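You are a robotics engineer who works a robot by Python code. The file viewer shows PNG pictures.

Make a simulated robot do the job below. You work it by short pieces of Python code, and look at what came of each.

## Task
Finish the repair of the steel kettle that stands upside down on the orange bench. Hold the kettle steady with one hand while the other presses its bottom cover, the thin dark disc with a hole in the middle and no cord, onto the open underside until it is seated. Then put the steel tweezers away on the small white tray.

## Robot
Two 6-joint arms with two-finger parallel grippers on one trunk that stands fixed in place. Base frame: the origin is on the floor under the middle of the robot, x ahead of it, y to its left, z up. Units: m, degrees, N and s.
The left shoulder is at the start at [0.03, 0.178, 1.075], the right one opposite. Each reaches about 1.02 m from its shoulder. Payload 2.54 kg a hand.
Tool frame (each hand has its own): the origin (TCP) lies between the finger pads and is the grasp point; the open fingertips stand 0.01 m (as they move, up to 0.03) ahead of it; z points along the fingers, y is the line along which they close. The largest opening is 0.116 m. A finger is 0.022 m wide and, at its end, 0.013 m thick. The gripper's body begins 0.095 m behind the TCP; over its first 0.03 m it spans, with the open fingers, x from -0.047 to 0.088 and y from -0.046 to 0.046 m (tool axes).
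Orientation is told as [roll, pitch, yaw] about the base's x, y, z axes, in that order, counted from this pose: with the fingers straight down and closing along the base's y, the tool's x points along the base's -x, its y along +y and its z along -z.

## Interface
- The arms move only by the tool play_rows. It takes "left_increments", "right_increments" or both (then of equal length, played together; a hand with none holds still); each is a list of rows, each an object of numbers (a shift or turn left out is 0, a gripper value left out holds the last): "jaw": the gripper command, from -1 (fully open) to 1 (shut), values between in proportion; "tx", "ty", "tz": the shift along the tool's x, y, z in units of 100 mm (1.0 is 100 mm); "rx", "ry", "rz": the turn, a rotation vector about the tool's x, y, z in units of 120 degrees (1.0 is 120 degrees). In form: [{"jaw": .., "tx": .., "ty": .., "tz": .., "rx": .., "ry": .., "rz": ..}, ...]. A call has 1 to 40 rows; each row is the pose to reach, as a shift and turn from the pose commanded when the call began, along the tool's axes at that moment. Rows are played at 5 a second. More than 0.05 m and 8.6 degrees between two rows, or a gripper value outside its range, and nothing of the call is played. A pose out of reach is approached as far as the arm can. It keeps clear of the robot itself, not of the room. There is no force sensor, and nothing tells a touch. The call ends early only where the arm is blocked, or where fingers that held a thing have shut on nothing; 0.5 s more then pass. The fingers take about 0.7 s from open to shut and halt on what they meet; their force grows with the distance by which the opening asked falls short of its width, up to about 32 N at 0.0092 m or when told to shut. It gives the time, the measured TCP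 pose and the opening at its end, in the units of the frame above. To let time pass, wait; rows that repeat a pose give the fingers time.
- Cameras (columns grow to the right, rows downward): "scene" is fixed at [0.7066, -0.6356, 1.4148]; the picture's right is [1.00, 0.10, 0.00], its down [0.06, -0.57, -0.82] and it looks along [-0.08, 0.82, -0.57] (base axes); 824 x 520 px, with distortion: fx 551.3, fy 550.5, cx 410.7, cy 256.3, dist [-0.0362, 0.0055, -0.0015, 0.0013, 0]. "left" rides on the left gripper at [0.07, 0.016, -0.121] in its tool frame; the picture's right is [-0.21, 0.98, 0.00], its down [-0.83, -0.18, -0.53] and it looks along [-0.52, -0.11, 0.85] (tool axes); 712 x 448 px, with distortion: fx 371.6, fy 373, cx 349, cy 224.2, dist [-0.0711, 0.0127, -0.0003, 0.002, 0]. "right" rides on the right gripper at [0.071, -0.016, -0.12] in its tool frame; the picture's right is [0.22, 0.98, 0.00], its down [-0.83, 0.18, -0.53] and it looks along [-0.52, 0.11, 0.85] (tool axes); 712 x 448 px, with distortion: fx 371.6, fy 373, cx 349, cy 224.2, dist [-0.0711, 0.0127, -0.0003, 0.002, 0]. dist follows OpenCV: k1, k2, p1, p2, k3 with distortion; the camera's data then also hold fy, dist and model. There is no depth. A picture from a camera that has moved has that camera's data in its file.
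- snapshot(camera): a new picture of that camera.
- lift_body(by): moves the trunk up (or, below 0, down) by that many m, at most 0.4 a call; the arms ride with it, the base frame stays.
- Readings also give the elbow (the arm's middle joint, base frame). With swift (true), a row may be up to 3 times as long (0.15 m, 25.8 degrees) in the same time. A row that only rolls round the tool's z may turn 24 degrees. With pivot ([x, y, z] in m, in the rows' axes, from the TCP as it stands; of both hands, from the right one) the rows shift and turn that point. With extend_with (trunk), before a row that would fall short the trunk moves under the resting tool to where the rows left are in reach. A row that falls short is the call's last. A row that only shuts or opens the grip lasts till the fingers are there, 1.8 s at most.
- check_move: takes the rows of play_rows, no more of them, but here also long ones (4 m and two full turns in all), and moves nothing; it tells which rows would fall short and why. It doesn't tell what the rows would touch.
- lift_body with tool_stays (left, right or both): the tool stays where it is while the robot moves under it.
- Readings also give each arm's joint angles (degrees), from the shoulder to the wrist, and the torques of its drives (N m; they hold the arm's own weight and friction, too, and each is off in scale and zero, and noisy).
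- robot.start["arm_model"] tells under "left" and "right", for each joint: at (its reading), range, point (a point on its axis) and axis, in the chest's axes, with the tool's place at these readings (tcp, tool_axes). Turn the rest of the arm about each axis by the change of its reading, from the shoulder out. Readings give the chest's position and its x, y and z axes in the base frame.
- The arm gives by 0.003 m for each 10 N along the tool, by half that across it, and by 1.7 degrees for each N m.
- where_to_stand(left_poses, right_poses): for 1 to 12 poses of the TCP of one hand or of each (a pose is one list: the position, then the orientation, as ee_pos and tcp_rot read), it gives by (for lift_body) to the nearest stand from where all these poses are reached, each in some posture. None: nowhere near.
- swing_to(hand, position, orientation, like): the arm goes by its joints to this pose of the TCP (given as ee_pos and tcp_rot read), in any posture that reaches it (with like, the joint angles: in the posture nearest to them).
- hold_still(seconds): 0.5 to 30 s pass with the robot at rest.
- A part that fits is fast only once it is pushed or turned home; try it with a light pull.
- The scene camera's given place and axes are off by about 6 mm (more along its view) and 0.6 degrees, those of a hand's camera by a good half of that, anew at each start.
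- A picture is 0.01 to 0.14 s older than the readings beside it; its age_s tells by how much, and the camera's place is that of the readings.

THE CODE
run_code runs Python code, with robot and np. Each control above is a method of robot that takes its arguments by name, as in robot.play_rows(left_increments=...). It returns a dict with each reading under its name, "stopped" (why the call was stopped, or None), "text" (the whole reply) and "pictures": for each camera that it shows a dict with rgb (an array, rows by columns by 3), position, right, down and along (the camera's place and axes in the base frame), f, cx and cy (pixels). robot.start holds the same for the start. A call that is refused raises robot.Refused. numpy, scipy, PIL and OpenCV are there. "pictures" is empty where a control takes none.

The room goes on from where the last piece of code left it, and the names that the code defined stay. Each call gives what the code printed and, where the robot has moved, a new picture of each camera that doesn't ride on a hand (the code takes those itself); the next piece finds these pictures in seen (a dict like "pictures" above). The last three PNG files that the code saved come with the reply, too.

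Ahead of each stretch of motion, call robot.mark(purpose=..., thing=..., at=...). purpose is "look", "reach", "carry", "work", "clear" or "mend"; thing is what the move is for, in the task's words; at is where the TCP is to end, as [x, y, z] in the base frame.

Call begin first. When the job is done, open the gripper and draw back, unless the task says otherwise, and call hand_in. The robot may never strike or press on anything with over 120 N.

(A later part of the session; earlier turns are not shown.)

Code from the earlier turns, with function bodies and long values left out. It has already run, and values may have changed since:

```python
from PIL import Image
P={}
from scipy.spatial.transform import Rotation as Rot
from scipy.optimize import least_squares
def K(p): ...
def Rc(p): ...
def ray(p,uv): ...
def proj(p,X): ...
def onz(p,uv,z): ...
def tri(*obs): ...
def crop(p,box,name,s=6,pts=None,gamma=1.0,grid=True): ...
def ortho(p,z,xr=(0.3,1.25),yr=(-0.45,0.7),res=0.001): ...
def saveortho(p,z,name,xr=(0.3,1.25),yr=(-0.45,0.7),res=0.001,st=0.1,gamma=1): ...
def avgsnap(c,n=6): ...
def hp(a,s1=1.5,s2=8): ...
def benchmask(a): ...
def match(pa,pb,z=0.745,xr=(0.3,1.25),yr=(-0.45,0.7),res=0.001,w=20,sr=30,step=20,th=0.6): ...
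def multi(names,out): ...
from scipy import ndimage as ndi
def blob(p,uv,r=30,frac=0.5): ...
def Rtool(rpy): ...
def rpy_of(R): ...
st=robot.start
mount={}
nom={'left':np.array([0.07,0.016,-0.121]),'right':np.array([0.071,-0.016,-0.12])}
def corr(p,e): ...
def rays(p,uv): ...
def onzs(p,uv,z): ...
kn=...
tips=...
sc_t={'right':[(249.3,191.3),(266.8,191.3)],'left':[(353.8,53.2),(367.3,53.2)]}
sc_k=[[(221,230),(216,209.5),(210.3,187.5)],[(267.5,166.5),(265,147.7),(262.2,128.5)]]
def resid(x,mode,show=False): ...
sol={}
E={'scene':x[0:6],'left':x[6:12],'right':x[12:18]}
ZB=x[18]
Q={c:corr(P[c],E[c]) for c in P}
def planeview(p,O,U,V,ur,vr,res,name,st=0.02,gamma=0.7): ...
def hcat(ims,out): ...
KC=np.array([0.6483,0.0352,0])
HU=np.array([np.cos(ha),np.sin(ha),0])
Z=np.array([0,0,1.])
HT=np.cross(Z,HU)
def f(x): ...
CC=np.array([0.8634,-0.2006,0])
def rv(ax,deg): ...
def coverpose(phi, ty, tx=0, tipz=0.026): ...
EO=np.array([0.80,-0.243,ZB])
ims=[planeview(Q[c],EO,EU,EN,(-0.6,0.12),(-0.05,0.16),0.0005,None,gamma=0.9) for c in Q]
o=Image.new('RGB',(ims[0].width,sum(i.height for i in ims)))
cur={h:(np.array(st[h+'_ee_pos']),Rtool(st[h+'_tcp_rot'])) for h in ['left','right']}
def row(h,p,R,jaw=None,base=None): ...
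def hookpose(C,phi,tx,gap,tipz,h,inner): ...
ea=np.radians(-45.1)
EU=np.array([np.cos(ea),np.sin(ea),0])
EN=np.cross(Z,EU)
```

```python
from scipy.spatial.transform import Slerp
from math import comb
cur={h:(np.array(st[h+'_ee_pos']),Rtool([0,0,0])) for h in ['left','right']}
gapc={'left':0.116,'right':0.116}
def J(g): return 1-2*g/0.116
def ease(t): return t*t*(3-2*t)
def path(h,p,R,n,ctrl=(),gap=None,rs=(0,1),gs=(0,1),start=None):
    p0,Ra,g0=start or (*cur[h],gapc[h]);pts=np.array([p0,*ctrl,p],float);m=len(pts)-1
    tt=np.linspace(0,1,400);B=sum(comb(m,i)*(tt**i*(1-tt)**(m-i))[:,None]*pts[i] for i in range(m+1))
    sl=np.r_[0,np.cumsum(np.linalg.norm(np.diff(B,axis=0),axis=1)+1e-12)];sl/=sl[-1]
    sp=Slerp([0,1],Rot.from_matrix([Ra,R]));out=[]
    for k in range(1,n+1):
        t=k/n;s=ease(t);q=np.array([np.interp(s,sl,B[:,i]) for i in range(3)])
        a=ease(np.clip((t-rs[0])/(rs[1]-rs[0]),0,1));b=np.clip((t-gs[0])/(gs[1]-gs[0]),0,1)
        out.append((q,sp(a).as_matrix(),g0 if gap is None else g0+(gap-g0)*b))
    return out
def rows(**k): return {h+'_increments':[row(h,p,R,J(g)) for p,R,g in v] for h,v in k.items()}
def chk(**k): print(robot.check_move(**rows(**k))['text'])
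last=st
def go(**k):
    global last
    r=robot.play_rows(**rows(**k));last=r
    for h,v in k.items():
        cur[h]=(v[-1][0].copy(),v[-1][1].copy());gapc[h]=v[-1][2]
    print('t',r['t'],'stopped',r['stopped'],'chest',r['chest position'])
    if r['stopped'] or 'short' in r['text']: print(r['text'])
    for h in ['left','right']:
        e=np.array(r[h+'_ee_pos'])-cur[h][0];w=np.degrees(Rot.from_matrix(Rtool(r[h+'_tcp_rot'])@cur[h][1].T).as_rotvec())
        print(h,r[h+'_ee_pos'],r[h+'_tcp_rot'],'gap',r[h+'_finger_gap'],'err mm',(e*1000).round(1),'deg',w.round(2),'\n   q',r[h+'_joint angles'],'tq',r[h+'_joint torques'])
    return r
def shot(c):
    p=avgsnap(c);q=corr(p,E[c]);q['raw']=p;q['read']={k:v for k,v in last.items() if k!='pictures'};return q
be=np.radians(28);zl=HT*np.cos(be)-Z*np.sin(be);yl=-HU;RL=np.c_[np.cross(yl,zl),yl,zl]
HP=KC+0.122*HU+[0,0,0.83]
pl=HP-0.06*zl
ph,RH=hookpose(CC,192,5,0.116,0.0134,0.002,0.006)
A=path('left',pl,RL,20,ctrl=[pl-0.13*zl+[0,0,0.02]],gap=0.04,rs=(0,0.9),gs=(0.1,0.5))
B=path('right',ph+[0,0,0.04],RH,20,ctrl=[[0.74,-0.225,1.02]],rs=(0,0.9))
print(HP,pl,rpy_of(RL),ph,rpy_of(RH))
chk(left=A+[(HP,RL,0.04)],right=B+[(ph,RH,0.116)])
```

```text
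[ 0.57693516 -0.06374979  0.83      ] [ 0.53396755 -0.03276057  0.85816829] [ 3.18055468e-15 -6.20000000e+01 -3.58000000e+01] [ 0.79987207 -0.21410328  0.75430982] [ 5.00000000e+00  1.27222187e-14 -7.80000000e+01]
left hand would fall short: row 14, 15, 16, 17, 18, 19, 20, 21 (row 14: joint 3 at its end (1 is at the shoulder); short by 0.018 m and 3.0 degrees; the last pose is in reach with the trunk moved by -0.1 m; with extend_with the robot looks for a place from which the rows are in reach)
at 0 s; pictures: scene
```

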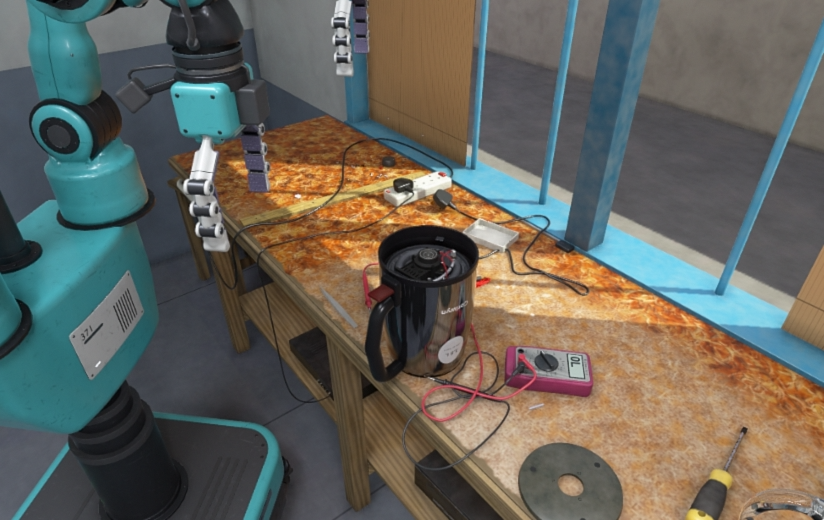

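```python
be=np.radians(32);zl=HT*np.cos(be)-Z*np.sin(be);yl=-HU;RL=np.c_[np.cross(yl,zl),yl,zl];pl=HP-0.06*zl
robot.mark(purpose='reach',thing='steel kettle',at=[float(v) for v in HP])
r=robot.lift_body(by=-0.1);last=r;print(r['text'])
for h in cur: cur[h]=(cur[h][0]+[0,0,-0.1],cur[h][1])
ph,RH=hookpose(CC,192,4,0.116,0.0134,0.002,0.006)
A=path('left',pl,RL,18,ctrl=[pl-0.13*zl+[0,0,0.02]],gap=0.04,rs=(0,0.95),gs=(0.1,0.5))
B=path('right',ph+[0,0,0.04],RH,18,ctrl=[[0.72,-0.235,0.99]],rs=(0,0.9))
chk(left=A+[(HP,RL,0.04)],right=B+[(ph,RH,0.116)])
for (a,_,_),(b,Rb,_) in zip(A,B): print(a.round(3),b.round(3),(b+Rb@[0.1,-0.02,-0.12]).round(3))
```

```text
t: 1.7
left_ee_pos: [0.5101, 0.2272, 1.0818]
left_tcp_rot: [0.0, 0.0, 0.0]
left_finger_gap: 0.1159
left_joint angles: [5.8, 8.6, 0.0, 89.0, 0.0, 90.0, -5.7]
left_joint torques: [1.01, -13.8, -0.16, -11.39, 0.16, 0.01, -0.23]
left_elbow: [0.0814, 0.1819, 1.3257]
right_ee_pos: [0.4497, -0.1338, 1.0122]
right_tcp_rot: [0.0, 0.1, 0.0]
right_finger_gap: 0.1159
right_joint angles: [-6.0, 0.1, 0.0, 102.2, 0.0, 90.0, 6.0]
right_joint torques: [-1.09, -12.93, -1.58, -12.34, 0.13, 0.35, 0.25]
right_elbow: [0.0317, -0.1783, 1.3291]
trunk travel left (down, up): [-0.023, 0.517]
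chest position: [0.0019, -0.0, 0.9742]
chest axes: [[1.0, 0.0, -0.0022], [0.0, 1.0, -0.0002], [0.0022, 0.0002, 1.0]]
every row is in reach
[0.509 0.224 1.08 ] [ 0.453 -0.135  1.011] [ 0.352 -0.154  1.131]
[0.507 0.217 1.075] [ 0.463 -0.139  1.01 ] [ 0.362 -0.154  1.13 ]
[0.503 0.205 1.067] [ 0.48  -0.145  1.008] [ 0.378 -0.153  1.128]
[0.499 0.19  1.057] [ 0.502 -0.153  1.005] [ 0.399 -0.153  1.125]
[0.495 0.173 1.045] [ 0.528 -0.162  1.001] [ 0.425 -0.152  1.12 ]
[0.49  0.152 1.03 ] [ 0.557 -0.172  0.994] [ 0.456 -0.151  1.113]
[0.487 0.131 1.014] [ 0.589 -0.182  0.985] [ 0.49  -0.149  1.103]
[0.484 0.108 0.997] [ 0.621 -0.191  0.973] [ 0.527 -0.147  1.091]
[0.483 0.084 0.978] [ 0.654 -0.2    0.957] [ 0.565 -0.145  1.075]
[0.485 0.062 0.96 ] [ 0.685 -0.207  0.938] [ 0.603 -0.143  1.056]
[0.488 0.04  0.941] [ 0.714 -0.213  0.917] [ 0.639 -0.14   1.034]
[0.494 0.02  0.923] [ 0.738 -0.216  0.893] [ 0.671 -0.136  1.011]
[0.502 0.004 0.906] [ 0.759 -0.218  0.869] [ 0.698 -0.132  0.987]
[ 0.511 -0.01   0.891] [ 0.774 -0.218  0.846] [ 0.72  -0.129  0.964]
[ 0.52  -0.021  0.879] [ 0.786 -0.217  0.825] [ 0.736 -0.126  0.944]
[ 0.528 -0.028  0.87 ] [ 0.794 -0.215  0.809] [ 0.745 -0.124  0.928]
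[ 0.534 -0.033  0.864] [ 0.798 -0.214  0.799] [ 0.75  -0.123  0.917]
[ 0.536 -0.034  0.862] [ 0.8   -0.214  0.795] [ 0.752 -0.122  0.914]
at 2 s; pictures: scene
```

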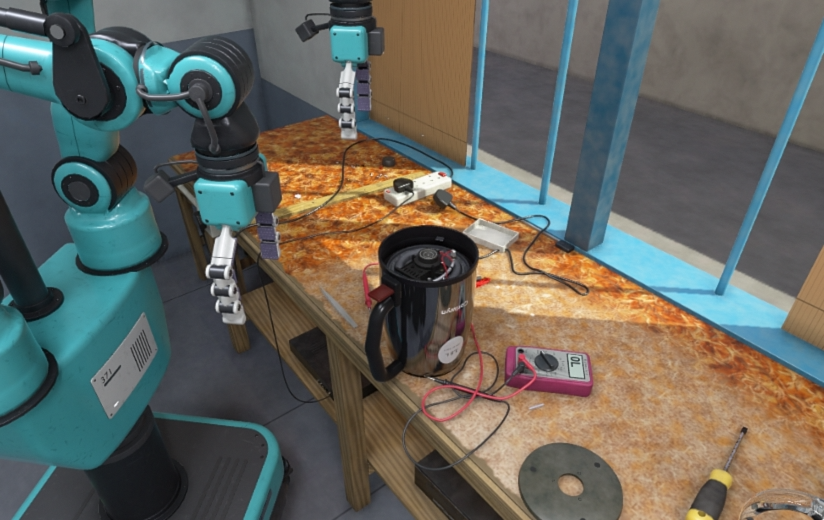

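```python
L1=shot('left');R1=shot('right');S1=shot('scene')
for q,h in [(L1,'left'),(R1,'right')]:
    Rt=Rtool(last[h+'_tcp_rot']);print(Rt.T@(q['raw']['position']-last[h+'_ee_pos']))
robot.mark(purpose='reach',thing='bottom cover',at=[float(v) for v in ph])
go(left=A,right=B)
L2=shot('left');R2=shot('right');S2=shot('scene')
for q,h in [(L2,'left'),(R2,'right')]:
    Rt=Rtool(last[h+'_tcp_rot']);print(Rt.T@(q['raw']['position']-last[h+'_ee_pos']))
def circ(c,z,r,n=60): a=np.linspace(0,2*np.pi,n,endpoint=False);return np.c_[c[0]+r*np.cos(a),c[1]+r*np.sin(a),np.full(n,z)]
def full(p,name,pts=None,gamma=0.85): crop(p,(0,0,p['rgb'].shape[1],p['rgb'].shape[0]),name,2,None if pts is None else proj(p,pts),gamma)
full(L1,'a.png')
full(L2,'b.png',[KC+r*HU+[0,0,z] for r,z in [(.122,.83),(.111,.83),(.133,.83),(.113,.88),(.11,.77)]])
full(R2,'c.png',np.r_[circ(CC,0.7516,0.0171,24),circ(CC,0.749,0.068)])
```

```text
[ 0.0715  0.0158 -0.1215]
[ 0.06961021 -0.0156     -0.12037869]
t 6.5 stopped None chest [0.003, -0.0001, 0.9739]
left [0.5334, -0.0329, 0.8625] [0.2, -57.8, -36.0] gap 0.0398 err mm [-2.3  1.1  0.7] deg [ 0.2   0.1  -0.03] 
   q [-15.4, 22.2, 0.0, 160.1, 28.8, 37.3, -34.9] tq [1.33, -13.91, 0.07, -6.38, 0.68, -1.43, -0.18]
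right [0.8004, -0.2129, 0.7974] [4.2, -0.1, -78.0] gap 0.1159 err mm [0.4 1.2 2.1] deg [-0.06 -0.22  0.  ] 
   q [3.0, 68.6, 0.0, 100.4, 1.1, 85.8, 75.0] tq [-1.0, -34.7, -1.67, -12.95, 0.21, 0.24, 0.22]
[ 0.0697898   0.0137977  -0.11940928]
[ 0.06993153 -0.01582978 -0.11970304]
at 6 s; pictures: scene, a.png, b.png, c.png
```

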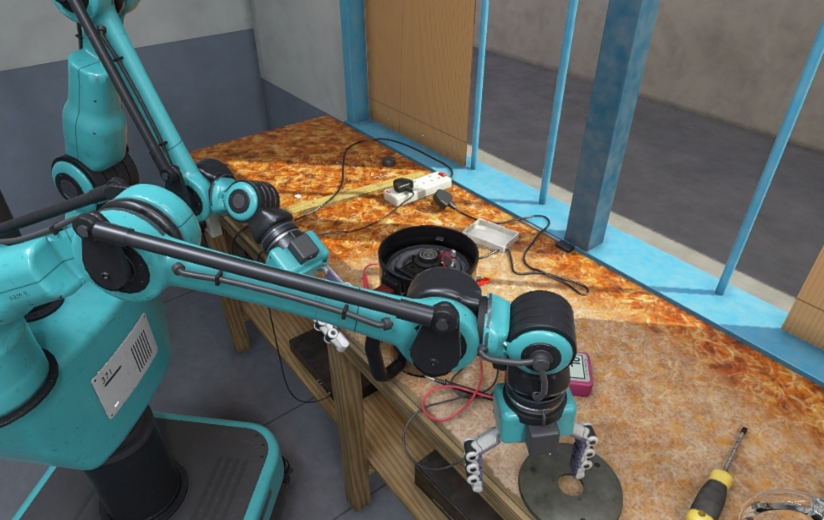

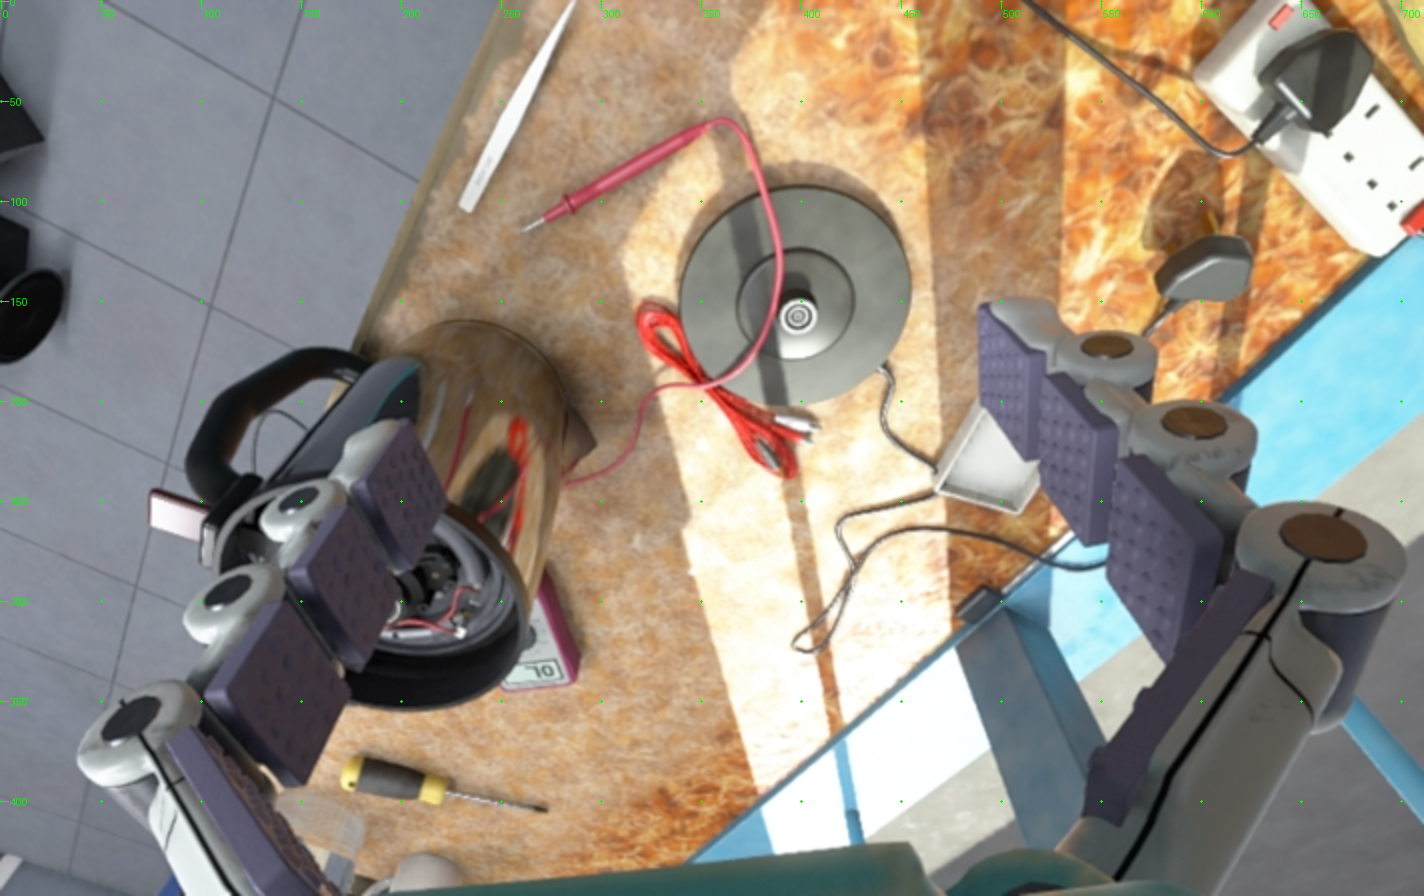

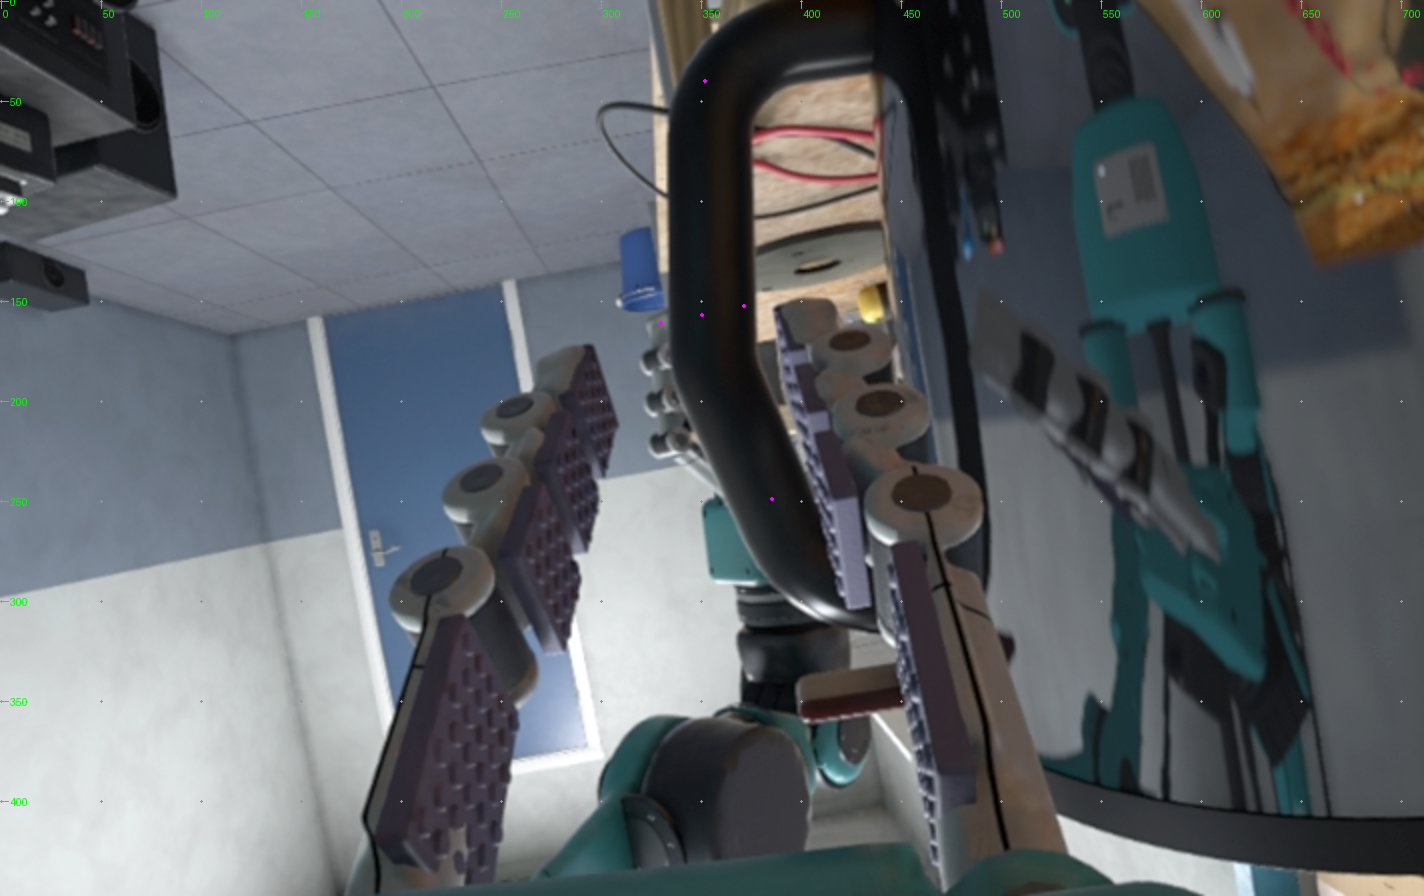

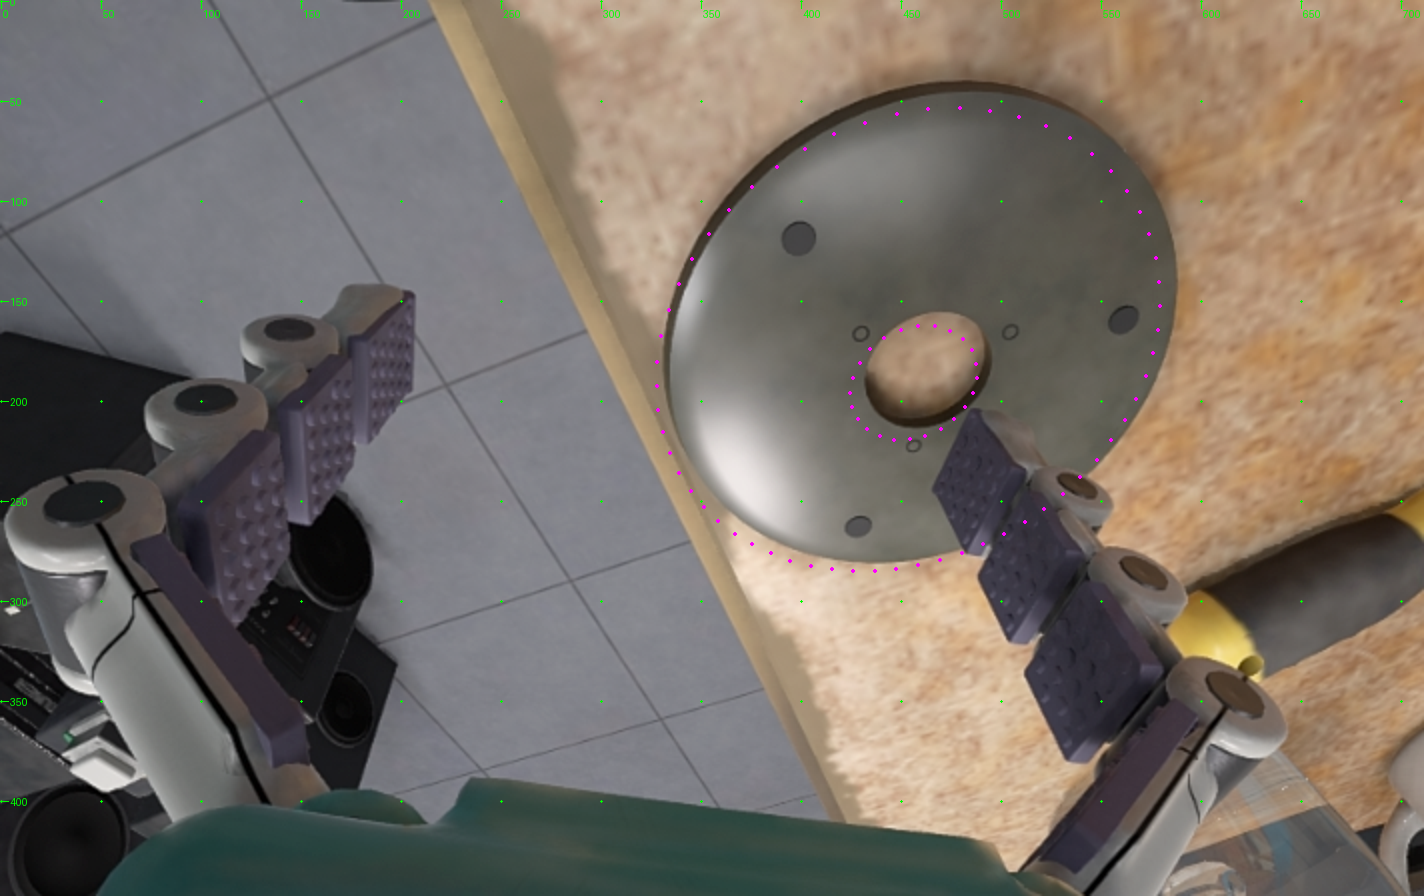

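```python
crop(S2,(455,410,615,520),'a.png',9,gamma=0.8)
crop(L2,(185,135,505,325),'b.png',5,gamma=0.7)
crop(R2,(380,100,590,280),'c.png',6,gamma=0.8)
for uv in [(399,118),(561,159),(429,262)]: 
    g=R2['rgb'][...,1].astype(float);u,v=uv;sub=g[v-14:v+14,u-14:u+14];th=(sub[12:17,12:17].mean()+np.median(sub))/2
    lab,n=ndi.label(ndi.binary_opening(sub<th,iterations=2));yy,xx=np.nonzero(lab==lab[14,14]);print(xx.mean()+u-14,yy.mean()+v-14)
for uv in [(256,203),(239,239),(217,286),(425,170),(440,201),(460,246)]:
    g=L2['rgb'][...,1].astype(float);u,v=uv;sub=g[v-20:v+20,u-20:u+20];th=sub[18:23,18:23].mean()+10
    lab,n=ndi.label(ndi.binary_opening(sub<th,iterations=2));yy,xx=np.nonzero(lab==lab[20,20]);print(xx.mean()+u-20,yy.mean()+v-20,len(xx))
```

```text
398.8613445378151 118.86134453781511
561.1529411764706 159.3
428.7083333333333 262.825
256.93798449612405 203.41860465116278 129
240.19138755980862 238.67464114832535 209
217.44192634560906 287.6883852691218 353
424.48275862068965 169.97241379310344 145
439.2808510638298 201.16170212765957 235
460.2807424593968 246.01624129930394 431
at 6 s; pictures: a.png, b.png, c.png
```

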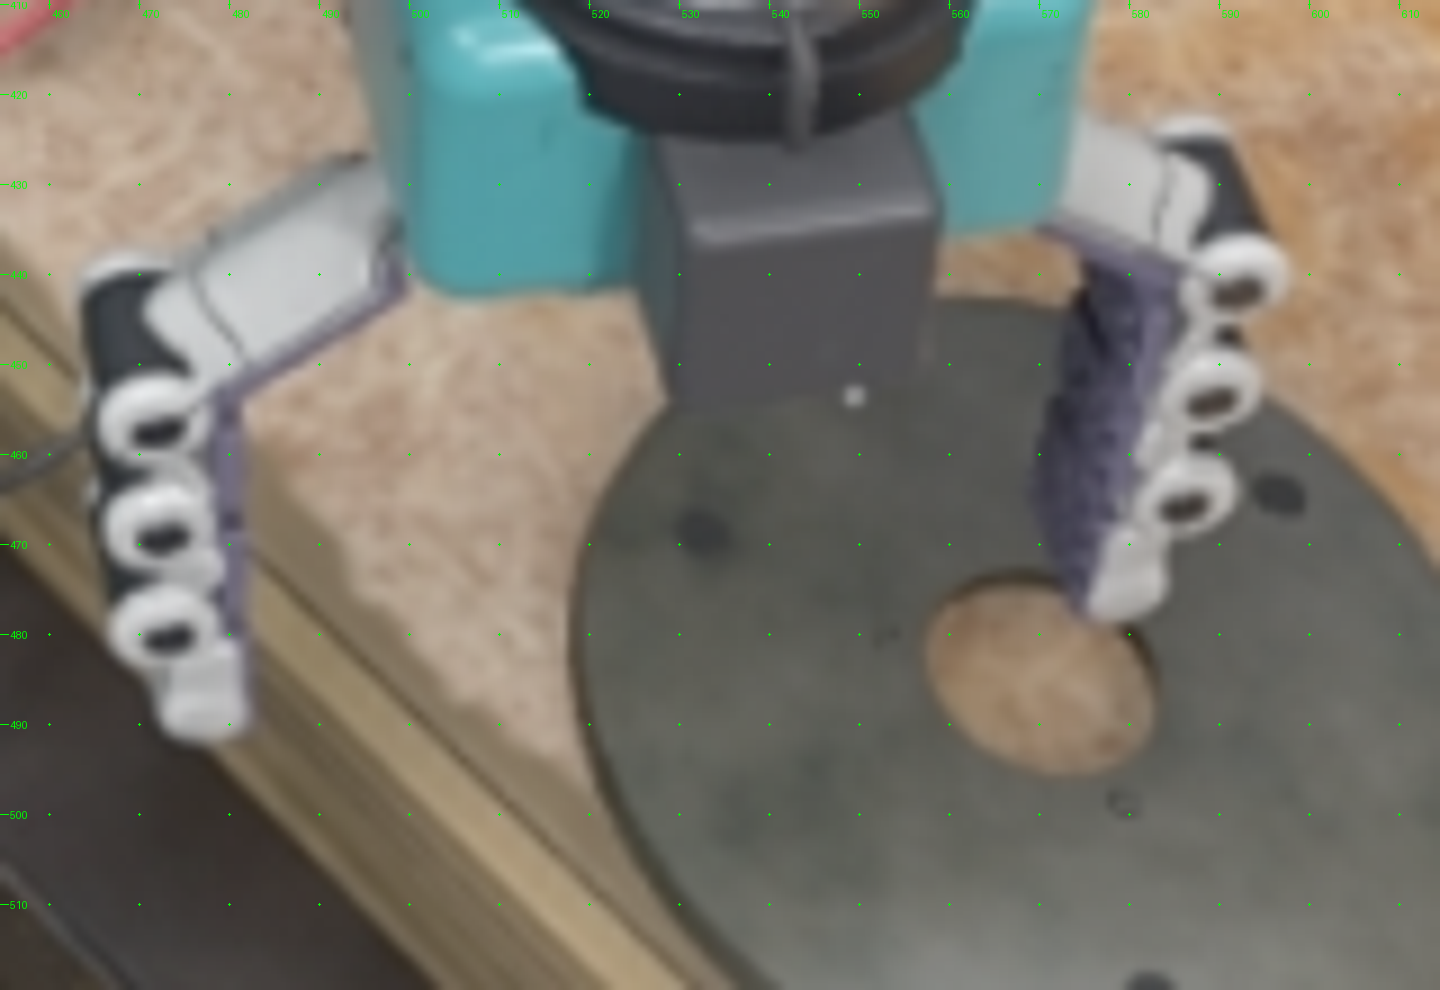

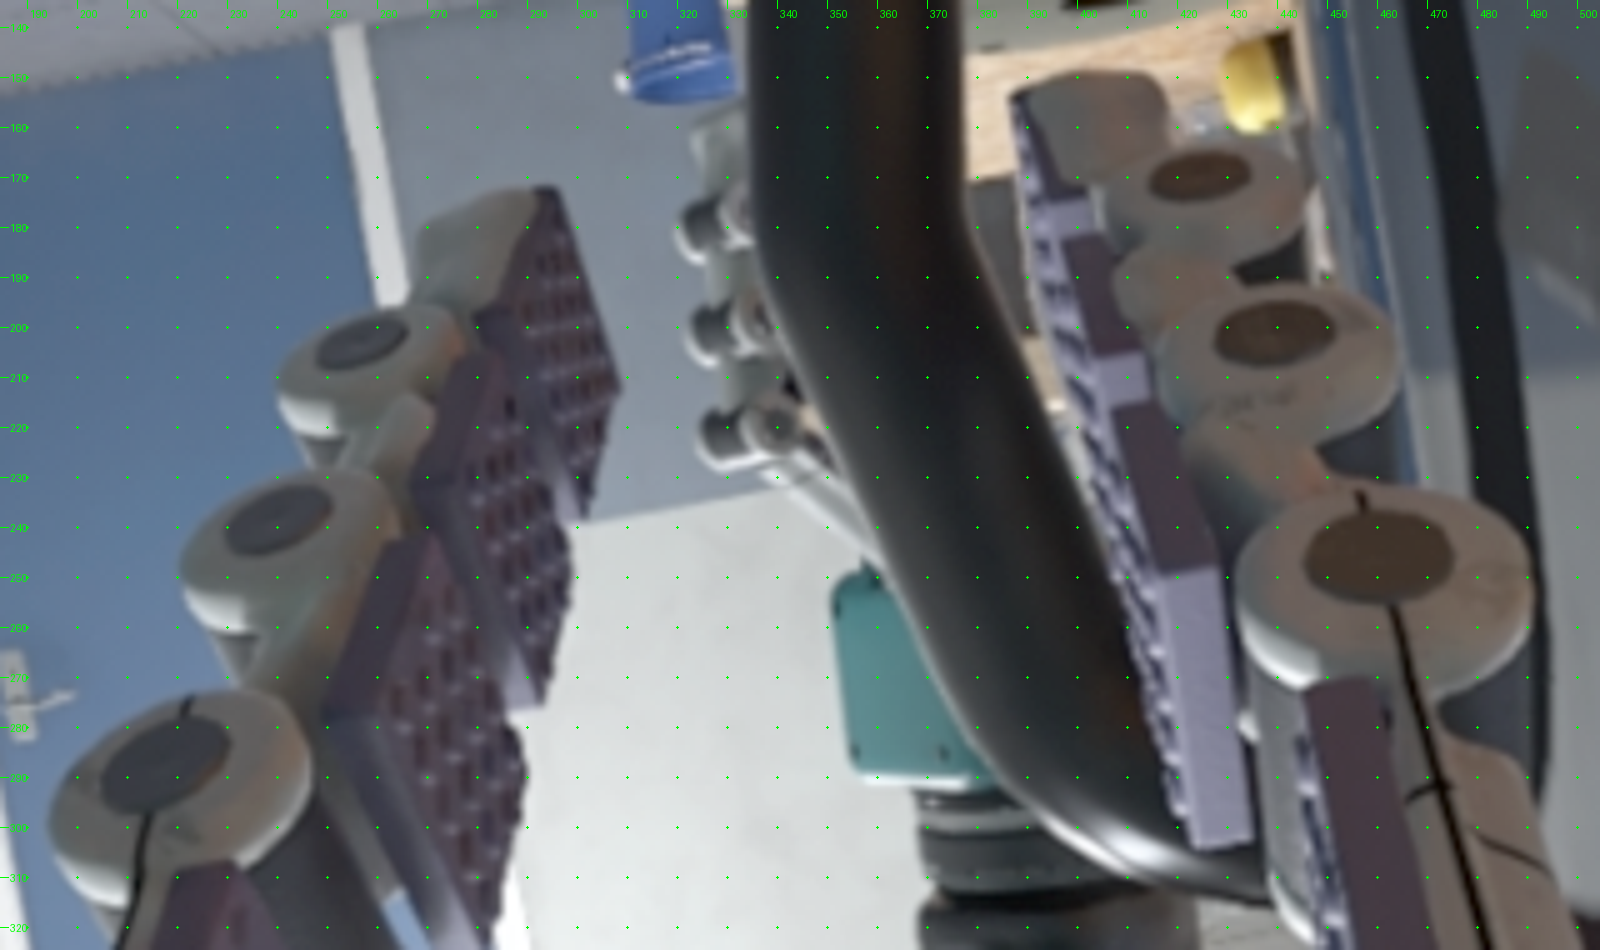

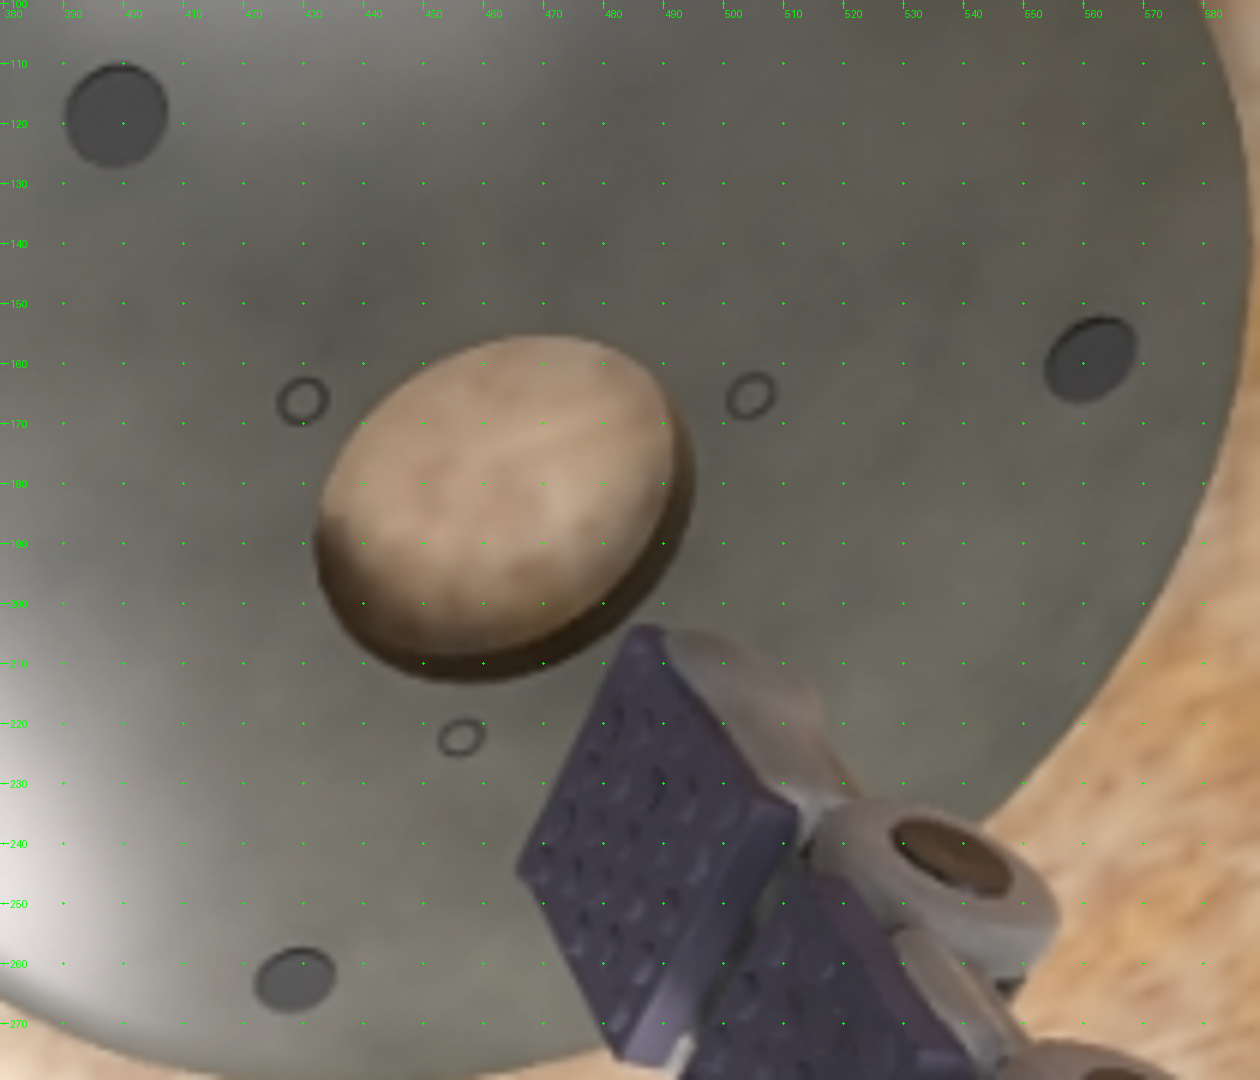

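```python
from scipy.sparse import lil_matrix
nomR={'left':mount['left'][0],'right':mount['right'][0]}
nomR={c:Rot.from_matrix([Rtool(q['read'][c+'_tcp_rot']).T@Rc(q['raw']) for q in qs]+[mount[c][0]]).mean().as_matrix() for c,qs in [('left',[L1,L2]),('right',[R1,R2])]}
V={}
def addview(name,q,h,cmd,gap):
    rd=q['read'];Rr=Rtool(rd[h+'_tcp_rot']);Rk=Rc(q['raw'])@nomR[h].T
    Rm=Rot.from_matrix([Rr,Rk]).mean().as_matrix()
    pm=np.mean([rd[h+'_ee_pos'],q['raw']['position']-Rm@nom[h],cmd],0)
    V[name]=dict(q=q,h=h,p=pm,R=Rm,gap=gap,cmd=np.array(cmd))
for c,n in [('left','L0'),('right','R0')]:
    Q[c]['raw']=P[c];Q[c]['read']=st;addview(n,Q[c],c,st[c+'_ee_pos'],0.116)
addview('L1',L1,'left',np.array(st['left_ee_pos'])-[0,0,.1],.116);addview('R1',R1,'right',np.array(st['right_ee_pos'])-[0,0,.1],.116)
addview('L2',L2,'left',cur['left'][0],.0398);addview('R2',R2,'right',cur['right'][0],.116)
pics={n:v['q'] for n,v in V.items()};pics['S']=Q['scene']
MM={}
for a,b in [('S','L0'),('S','R0'),('L0','R0'),('S','L1'),('S','R1'),('L1','R1'),('S','R2'),('R0','R2'),('R1','R2')]:
    m=match(pics[a],pics[b],z=ZB,sr=12,th=0.8,w=16,step=12 if 'R2' in b else 20)
    m=m[::max(1,len(m)//50)];print(a,b,len(m))
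    if m: MM[a,b]=(np.array([o[0] for o in m]),np.array([o[1] for o in m]))
FP=[{'S':(427.5,254),'R0':(456,316.5)},{'S':(453,250.5),'R0':(464,335),'L0':(250.5,257)},
 {'S':(533,468.7),'R0':(273.2,281.2),'R2':(398.9,118.9)},{'S':(596.7,464.5),'R0':(276.6,318),'L0':(204.5,303.5),'R2':(561.2,159.5)},{'R0':(231.7,298.6),'R2':(428.7,262.8)},
 {'R2':(429.8,166.4),'S':(553,480.3)},{'R2':(504.6,165.5),'S':(578.7,472.7),'R0':(270,306.5)},{'R2':(456.3,222.4),'S':(579.3,498.8),'R0':(248.3,301.7)}]
FP0=[tri(*[(pics[n],uv) for n,uv in f.items()])[0] for f in FP]
s2k=[[(473.4,480.4),(472.7,469.3),(472,457.5)],[(586.4,465.8),(589.1,454.1),(592,441.7)]]
l2k=[[(256.9,203.4),(240.2,238.7),(217.4,287.7)],[(424.5,170),(439.3,201.2),(460.3,246)]]
def mkcam(base,pos,R):
    q=dict(base);q['position']=pos;q['right'],q['down'],q['along']=R.T;return q
def unpack(x):
    G={};G['S']=corr(P['scene'],x[:6]);G['mt']={c:(nom[c]+x[6+6*i:9+6*i],nomR[c]@Rot.from_rotvec(x[9+6*i:12+6*i]).as_matrix()) for i,c in enumerate(['left','right'])}
    G['zb'],G['tw'],G['tz']=x[18:21];G['kk']=x[21:30].reshape(3,3);G['adv']=x[30];k=31;G['T']={}
    for n,v in V.items():
        p=v['p']+x[k:k+3];R=Rot.from_rotvec(x[k+3:k+6]).as_matrix()@v['R'];k+=6;G['T'][n]=(p,R)
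        G[n]=mkcam(v['q'],p+R@G['mt'][v['h']][0],R@G['mt'][v['h']][1])
    G['X']=x[k:].reshape(-1,3);return G
def res2(x,show=False):
    G=unpack(x);o={};kk=G['kk'];tw,tz=G['tw'],G['tz']
    W=lambda n,v:np.array(v)@G['T'][n][1].T+G['T'][n][0]
    for (a,b),(ua,ub) in MM.items(): o[a+b]=((onzs(G[a],ua,G['zb'])-onzs(G[b],ub,G['zb']))[:,:2]/0.0004).ravel()
    for c,n in [('left','L0'),('right','R0')]:
        for s,sg in enumerate([-1,1]):
            if (c,s)!=('left',0): o[f'tip{n}{s}']=(proj(G[n],W(n,[[tw,sg*.058,tz],[-tw,sg*.058,tz]]))-tips[c][s]).ravel()
            o[f'kn{n}{s}']=(proj(G[n],W(n,kk*[1,sg,1]))-kn[c][s]).ravel()/.3
        o['st'+n]=(proj(G['S'],W(n,[[tw,.058,tz],[-tw,.058,tz]]))-sc_t[c]).ravel()/.7
    for s,sg in enumerate([-1,1]):
        o[f's0k{s}']=(proj(G['S'],W('R0',kk*[-1,sg,1]))-sc_k[s]).ravel()/.6
        o[f's2k{s}']=(proj(G['S'],W('R2',kk*[-1,sg,1]))-s2k[s]).ravel()/.3
        o[f'l2k{s}']=(proj(G['L2'],W('L2',(kk+[0,-.038,G['adv']])*[1,sg,1]))-l2k[s]).ravel()/.5
    for i,f in enumerate(FP): o[f'p{i}']=np.concatenate([(proj(G[n],G['X'][i])[0]-uv)/.5 for n,uv in f.items()])
    o['ps']=x[:6]/[.006,.006,.01,.01,.01,.01];o['pm']=x[6:18]/np.tile([.004,.004,.004,.006,.006,.006],2)
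    o['pv']=x[31:31+6*len(V)]/np.tile([.001,.001,.001,.002,.002,.002],len(V))
    if show:
        for k,v in o.items(): print(k,np.round(v,1) if len(v)<13 or k=='pv' else np.median(abs(v)).round(2))
    return np.concatenate(list(o.values()))
x0=np.r_[sol[0][:6],np.zeros(12),sol[0][18:30],0.015,np.zeros(6*len(V)),np.ravel(FP0)]
s=least_squares(res2,x0,loss='soft_l1',f_scale=2,x_scale=0.01,max_nfev=40);xb=s.x;G=unpack(xb);res2(xb,True)
print(s.cost,xb[:31].round(4));print(G['X'].round(4))
for n in V: print(n,(G['T'][n][0]-V[n]['cmd']).round(4),rpy_of(G['T'][n][1]).round(2))
```

```text
S L0 51
S R0 51
L0 R0 60
S L1 57
S R1 65
L1 R1 38
S R2 30
R0 R2 67
R1 R2 31
SL0 0.2
SR0 0.2
L0R0 0.3
SL1 0.22
SR1 0.21
L1R1 0.25
SR2 0.19
R0R2 0.19
R1R2 0.22
knL00 [-0.5  0.1 -0.2  0.1 -0.4 -0.1]
tipL01 [-0.3 -0.  -0.3 -0.1]
knL01 [-0.1  0.1 -0.9 -0.7  0.2 -0.1]
stL0 [ 0.5 -2.  -0.2 -1.5]
tipR00 [ 1.2 -0.3  0.7 -0.7]
knR00 [ 0.5  0.3 -0.4 -0.1 -0.4  0.3]
tipR01 [-0.3 -0.3 -0.4  0.3]
knR01 [ 0.5  0.   0.3  0.5 -0.4 -0.6]
stR0 [-0.2 -1.3 -0.2  0.2]
s0k0 [-0.   0.2 -0.4 -0.3  0.  -0.2]
s2k0 [-0.6  0.6 -0.2 -0.2  0.1 -0.4]
l2k0 [ 0.8 -0.5  0.8 -0.1  1.2 -0.3]
s0k1 [ 0.3  1.  -0.3  0.8 -0.6  0. ]
s2k1 [ 0.  -0.   0.4 -0.   0.5  0.6]
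l2k1 [0.2 0.2 0.3 0.7 0.2 0.8]
p0 [-0.1  0.2  0.1  0.1]
p1 [-0.1  0.4  0.   0.6 -0.  -0.4]
p2 [-0.7  0.1 -0.4 -0.1  0.3  0. ]
p3 [ 0.2  0.1 -0.  -0.1 -0.5  0.2  0.  -0.2]
p4 [-0.1  0.1 -0.  -0. ]
p5 [ 0.1  0.  -0.1  0.1]
p6 [-0.1 -0.1  0.2 -0.1 -0.2  0.1]
p7 [ 0.1  0.3  0.1 -0.1  0.5 -0.8]
ps [-0.8  0.2  0.  -0.4 -1.5 -1.1]
pm [ 0.8  0.5  0.5 -0.7 -0.5 -0.3  0.5  0.1 -0.9 -0.   1.  -0.8]
pv [ 0.5  0.1  0.3  0.4  0.4  0.2  0.4  0.8 -0.5  0.4 -0.4  0.1  0.  -0.4
  0.7  0.1 -0.1  0.3 -0.2  0.1 -0.1  0.2 -0.2  0.2 -0.   0.  -0.   0.
  0.   0.  -0.6 -0.6 -0.4  0.4  0.  -0. ]
166.72237671933078 [-4.500e-03  1.300e-03  2.000e-04 -3.800e-03 -1.550e-02 -1.130e-02
  3.100e-03  1.900e-03  2.000e-03 -3.900e-03 -2.900e-03 -1.800e-03
  1.800e-03  3.000e-04 -3.500e-03 -2.000e-04  6.100e-03 -4.700e-03
  7.441e-01  1.100e-02  1.400e-02  1.200e-02  7.070e-02 -1.210e-02
  1.200e-02  7.120e-02 -3.620e-02  1.190e-02  7.180e-02 -6.030e-02
  1.940e-02]
[[ 0.648   0.0354  0.9436]
 [ 0.6848  0.0632  0.9338]
 [ 0.8143 -0.181   0.7526]
 [ 0.9018 -0.1647  0.7525]
 [ 0.8723 -0.2487  0.7523]
 [ 0.8401 -0.1956  0.7526]
 [ 0.8759 -0.1798  0.7522]
 [ 0.8718 -0.2186  0.7522]]
L0 [-0.0002  0.0001  0.0002] [ 0.03 -0.05  0.02]
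R0 [ 0.0013  0.0007 -0.0008] [0.05 0.02 0.03]
L1 [-0.0003 -0.0001  0.0011] [ 0.   -0.    0.01]
R1 [0.0008 0.0002 0.0004] [0.03 0.07 0.  ]
L2 [-0.0015 -0.0001  0.0003] [  0.19 -57.81 -35.96]
R2 [-0.0003 -0.0001  0.0009] [ 4.18e+00 -1.00e-02 -7.80e+01]
at 6 s; pictures: none, as the robot has not moved
```

```python
CC=np.r_[G['X'][2:8,:2].mean(0),0];print(CC);ZB=G['zb'];KC=np.array([0.648,0.0358,0])
hcat([planeview(G[c],KC,HU,Z,(0.03,0.16),(0.74,0.95),0.0003,None,st=0.01) for c in ['L2','L1','S','R1']],'a.png')
def wallz(p,uv,c,r,z0=0.75):
    s=least_squares(lambda z:np.linalg.norm(onz(p,uv,z[0])[:2]-c[:2])-r,[z0]);return round(s.x[0],4)
print([round(np.linalg.norm(onz(G['R2'],uv,0.7523)[:2]-CC[:2]),4) for uv in [(470,155.3),(431.6,190),(457,213.4),(495.3,179),(445,163.5),(483,203.5)]])
print('hole wall',wallz(G['R2'],(470,211),CC,.0172),wallz(G['R2'],(467.5,206),CC,.0172))
crop(R2,(320,30,520,170),'b.png',7,proj(G['R2'],np.r_[circ(CC,ZB,.068,90),circ(CC,ZB+.004,.068,90)]),0.8)
```

```text
[ 0.8627048  -0.19807323  0.        ]
[np.float64(0.017), np.float64(0.017), np.float64(0.0165), np.float64(0.0166), np.float64(0.0175), np.float64(0.0166)]
hole wall 0.7513 0.7462
at 6 s; pictures: a.png, b.png
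```

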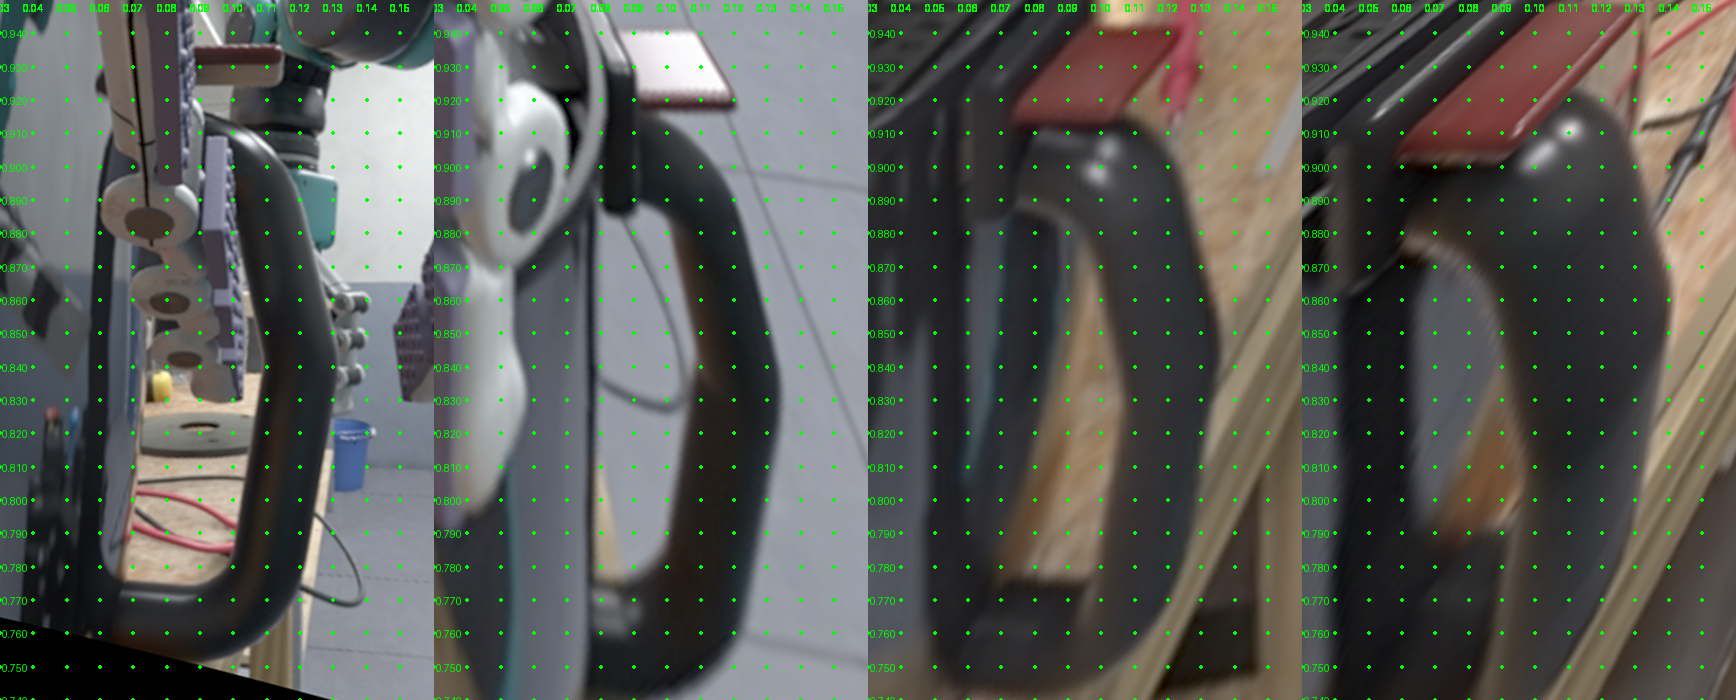

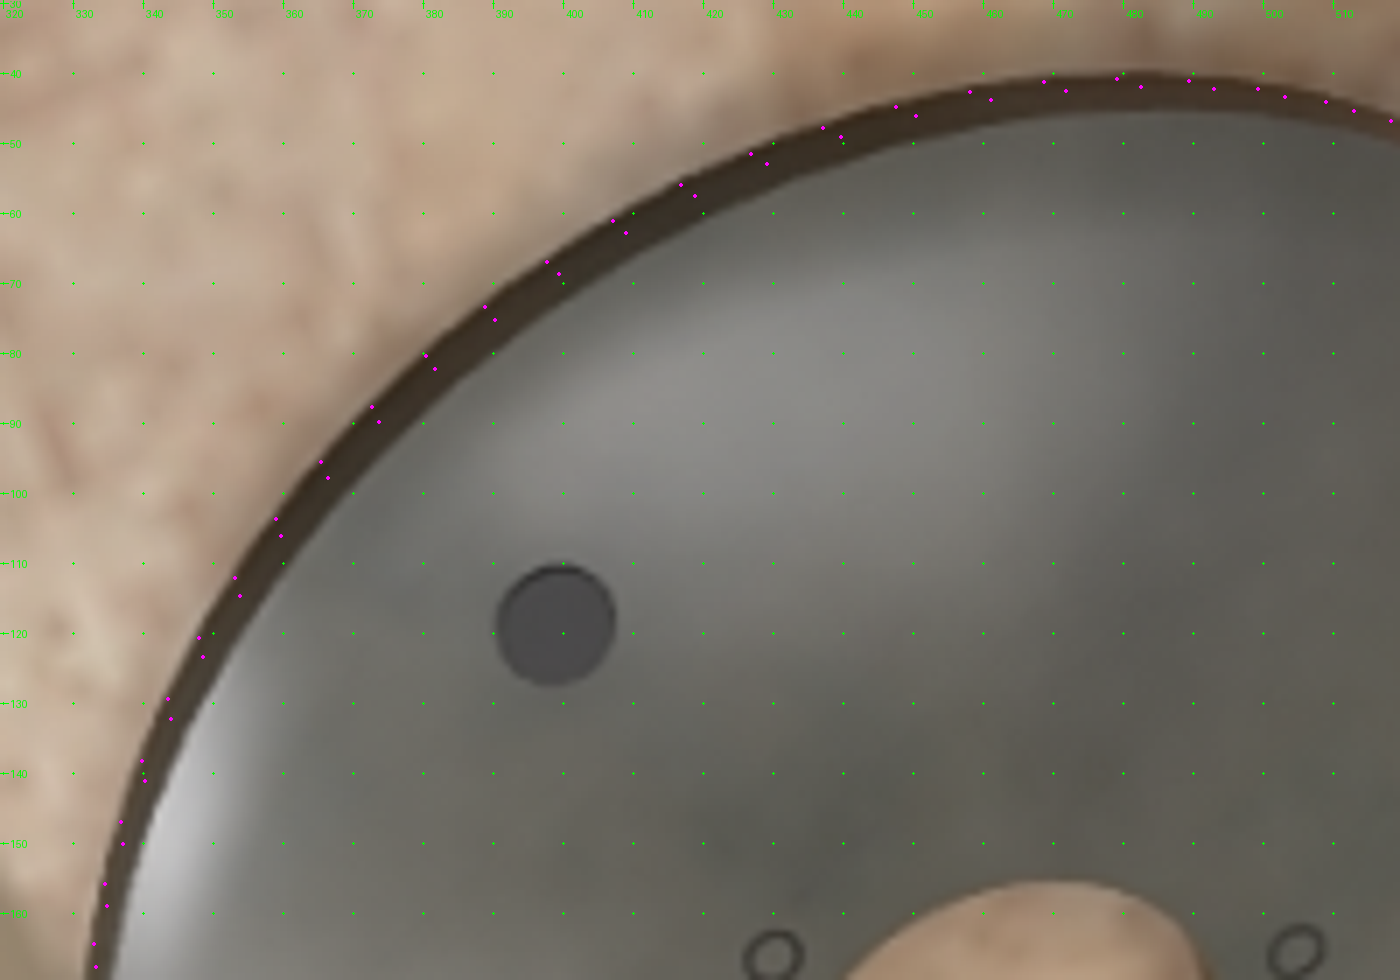

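```python
HG=KC+0.119*HU+[0,0,0.838]-0.018*zl
ph,RH=hookpose(CC,192,4,0.116,0.014,0.001,0.0062)
A=path('left',HG,RL,6);A+=[(HG,RL,0.026),(HG,RL,0.012),(HG,RL,0.0)]
B=path('right',ph,RH,9,ctrl=[ph+[0,0,0.03]])
robot.mark(purpose='reach',thing='steel kettle (handle, left hand) and its bottom cover (right hand)',at=[float(v) for v in ph])
go(left=A,right=B)
def shot(c):
    p=avgsnap(c);rd={k:v for k,v in last.items() if k!='pictures'}
    if c=='scene': q=corr(p,xb[:6])
    else:
        Rm=Rot.from_matrix([Rtool(rd[c+'_tcp_rot']),Rc(p)@nomR[c].T]).mean().as_matrix()
        ps=[np.array(rd[c+'_ee_pos']),p['position']-Rm@nom[c]]
        if np.linalg.norm(np.mean(ps,0)-cur[c][0])<0.003: ps.append(cur[c][0])
        pm=np.mean(ps,0);q=mkcam(p,pm+Rm@G['mt'][c][0],Rm@G['mt'][c][1]);q['T']=(pm,Rm);q['cmd']=cur[c][0].copy()
    q['raw']=p;q['read']=rd;return q
L3=shot('left');R3=shot('right');S3=shot('scene')
full(L3,'a.png');full(R3,'b.png',np.r_[circ(CC,0.7523,0.0169,24),circ(CC,ZB,0.068)]);crop(S3,(455,410,635,520),'c.png',7,gamma=0.8)
```

```text
t 8.7 stopped None chest [0.0031, -0.0002, 0.9739]
left [0.5645, -0.0526, 0.8479] [2.2, -57.9, -37.7] gap 0.0262 err mm [-1.5 -0.8  0.4] deg [ 1.   -0.62 -0.04] 
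   q [-17.1, 27.8, 0.0, 159.8, 26.3, 36.0, -32.9] tq [0.26, -15.19, -0.09, -5.8, 1.1, -0.63, 0.16]
right [0.799, -0.2094, 0.7567] [4.2, -0.1, -78.0] gap 0.1159 err mm [-0.1  2.2  1.7] deg [-0.06 -0.22  0.  ] 
   q [2.8, 70.8, 0.0, 105.2, 1.1, 85.8, 75.2] tq [-0.31, -34.05, -1.51, -12.89, 0.23, 0.26, 0.21]
at 9 s; pictures: scene, a.png, b.png, c.png
```

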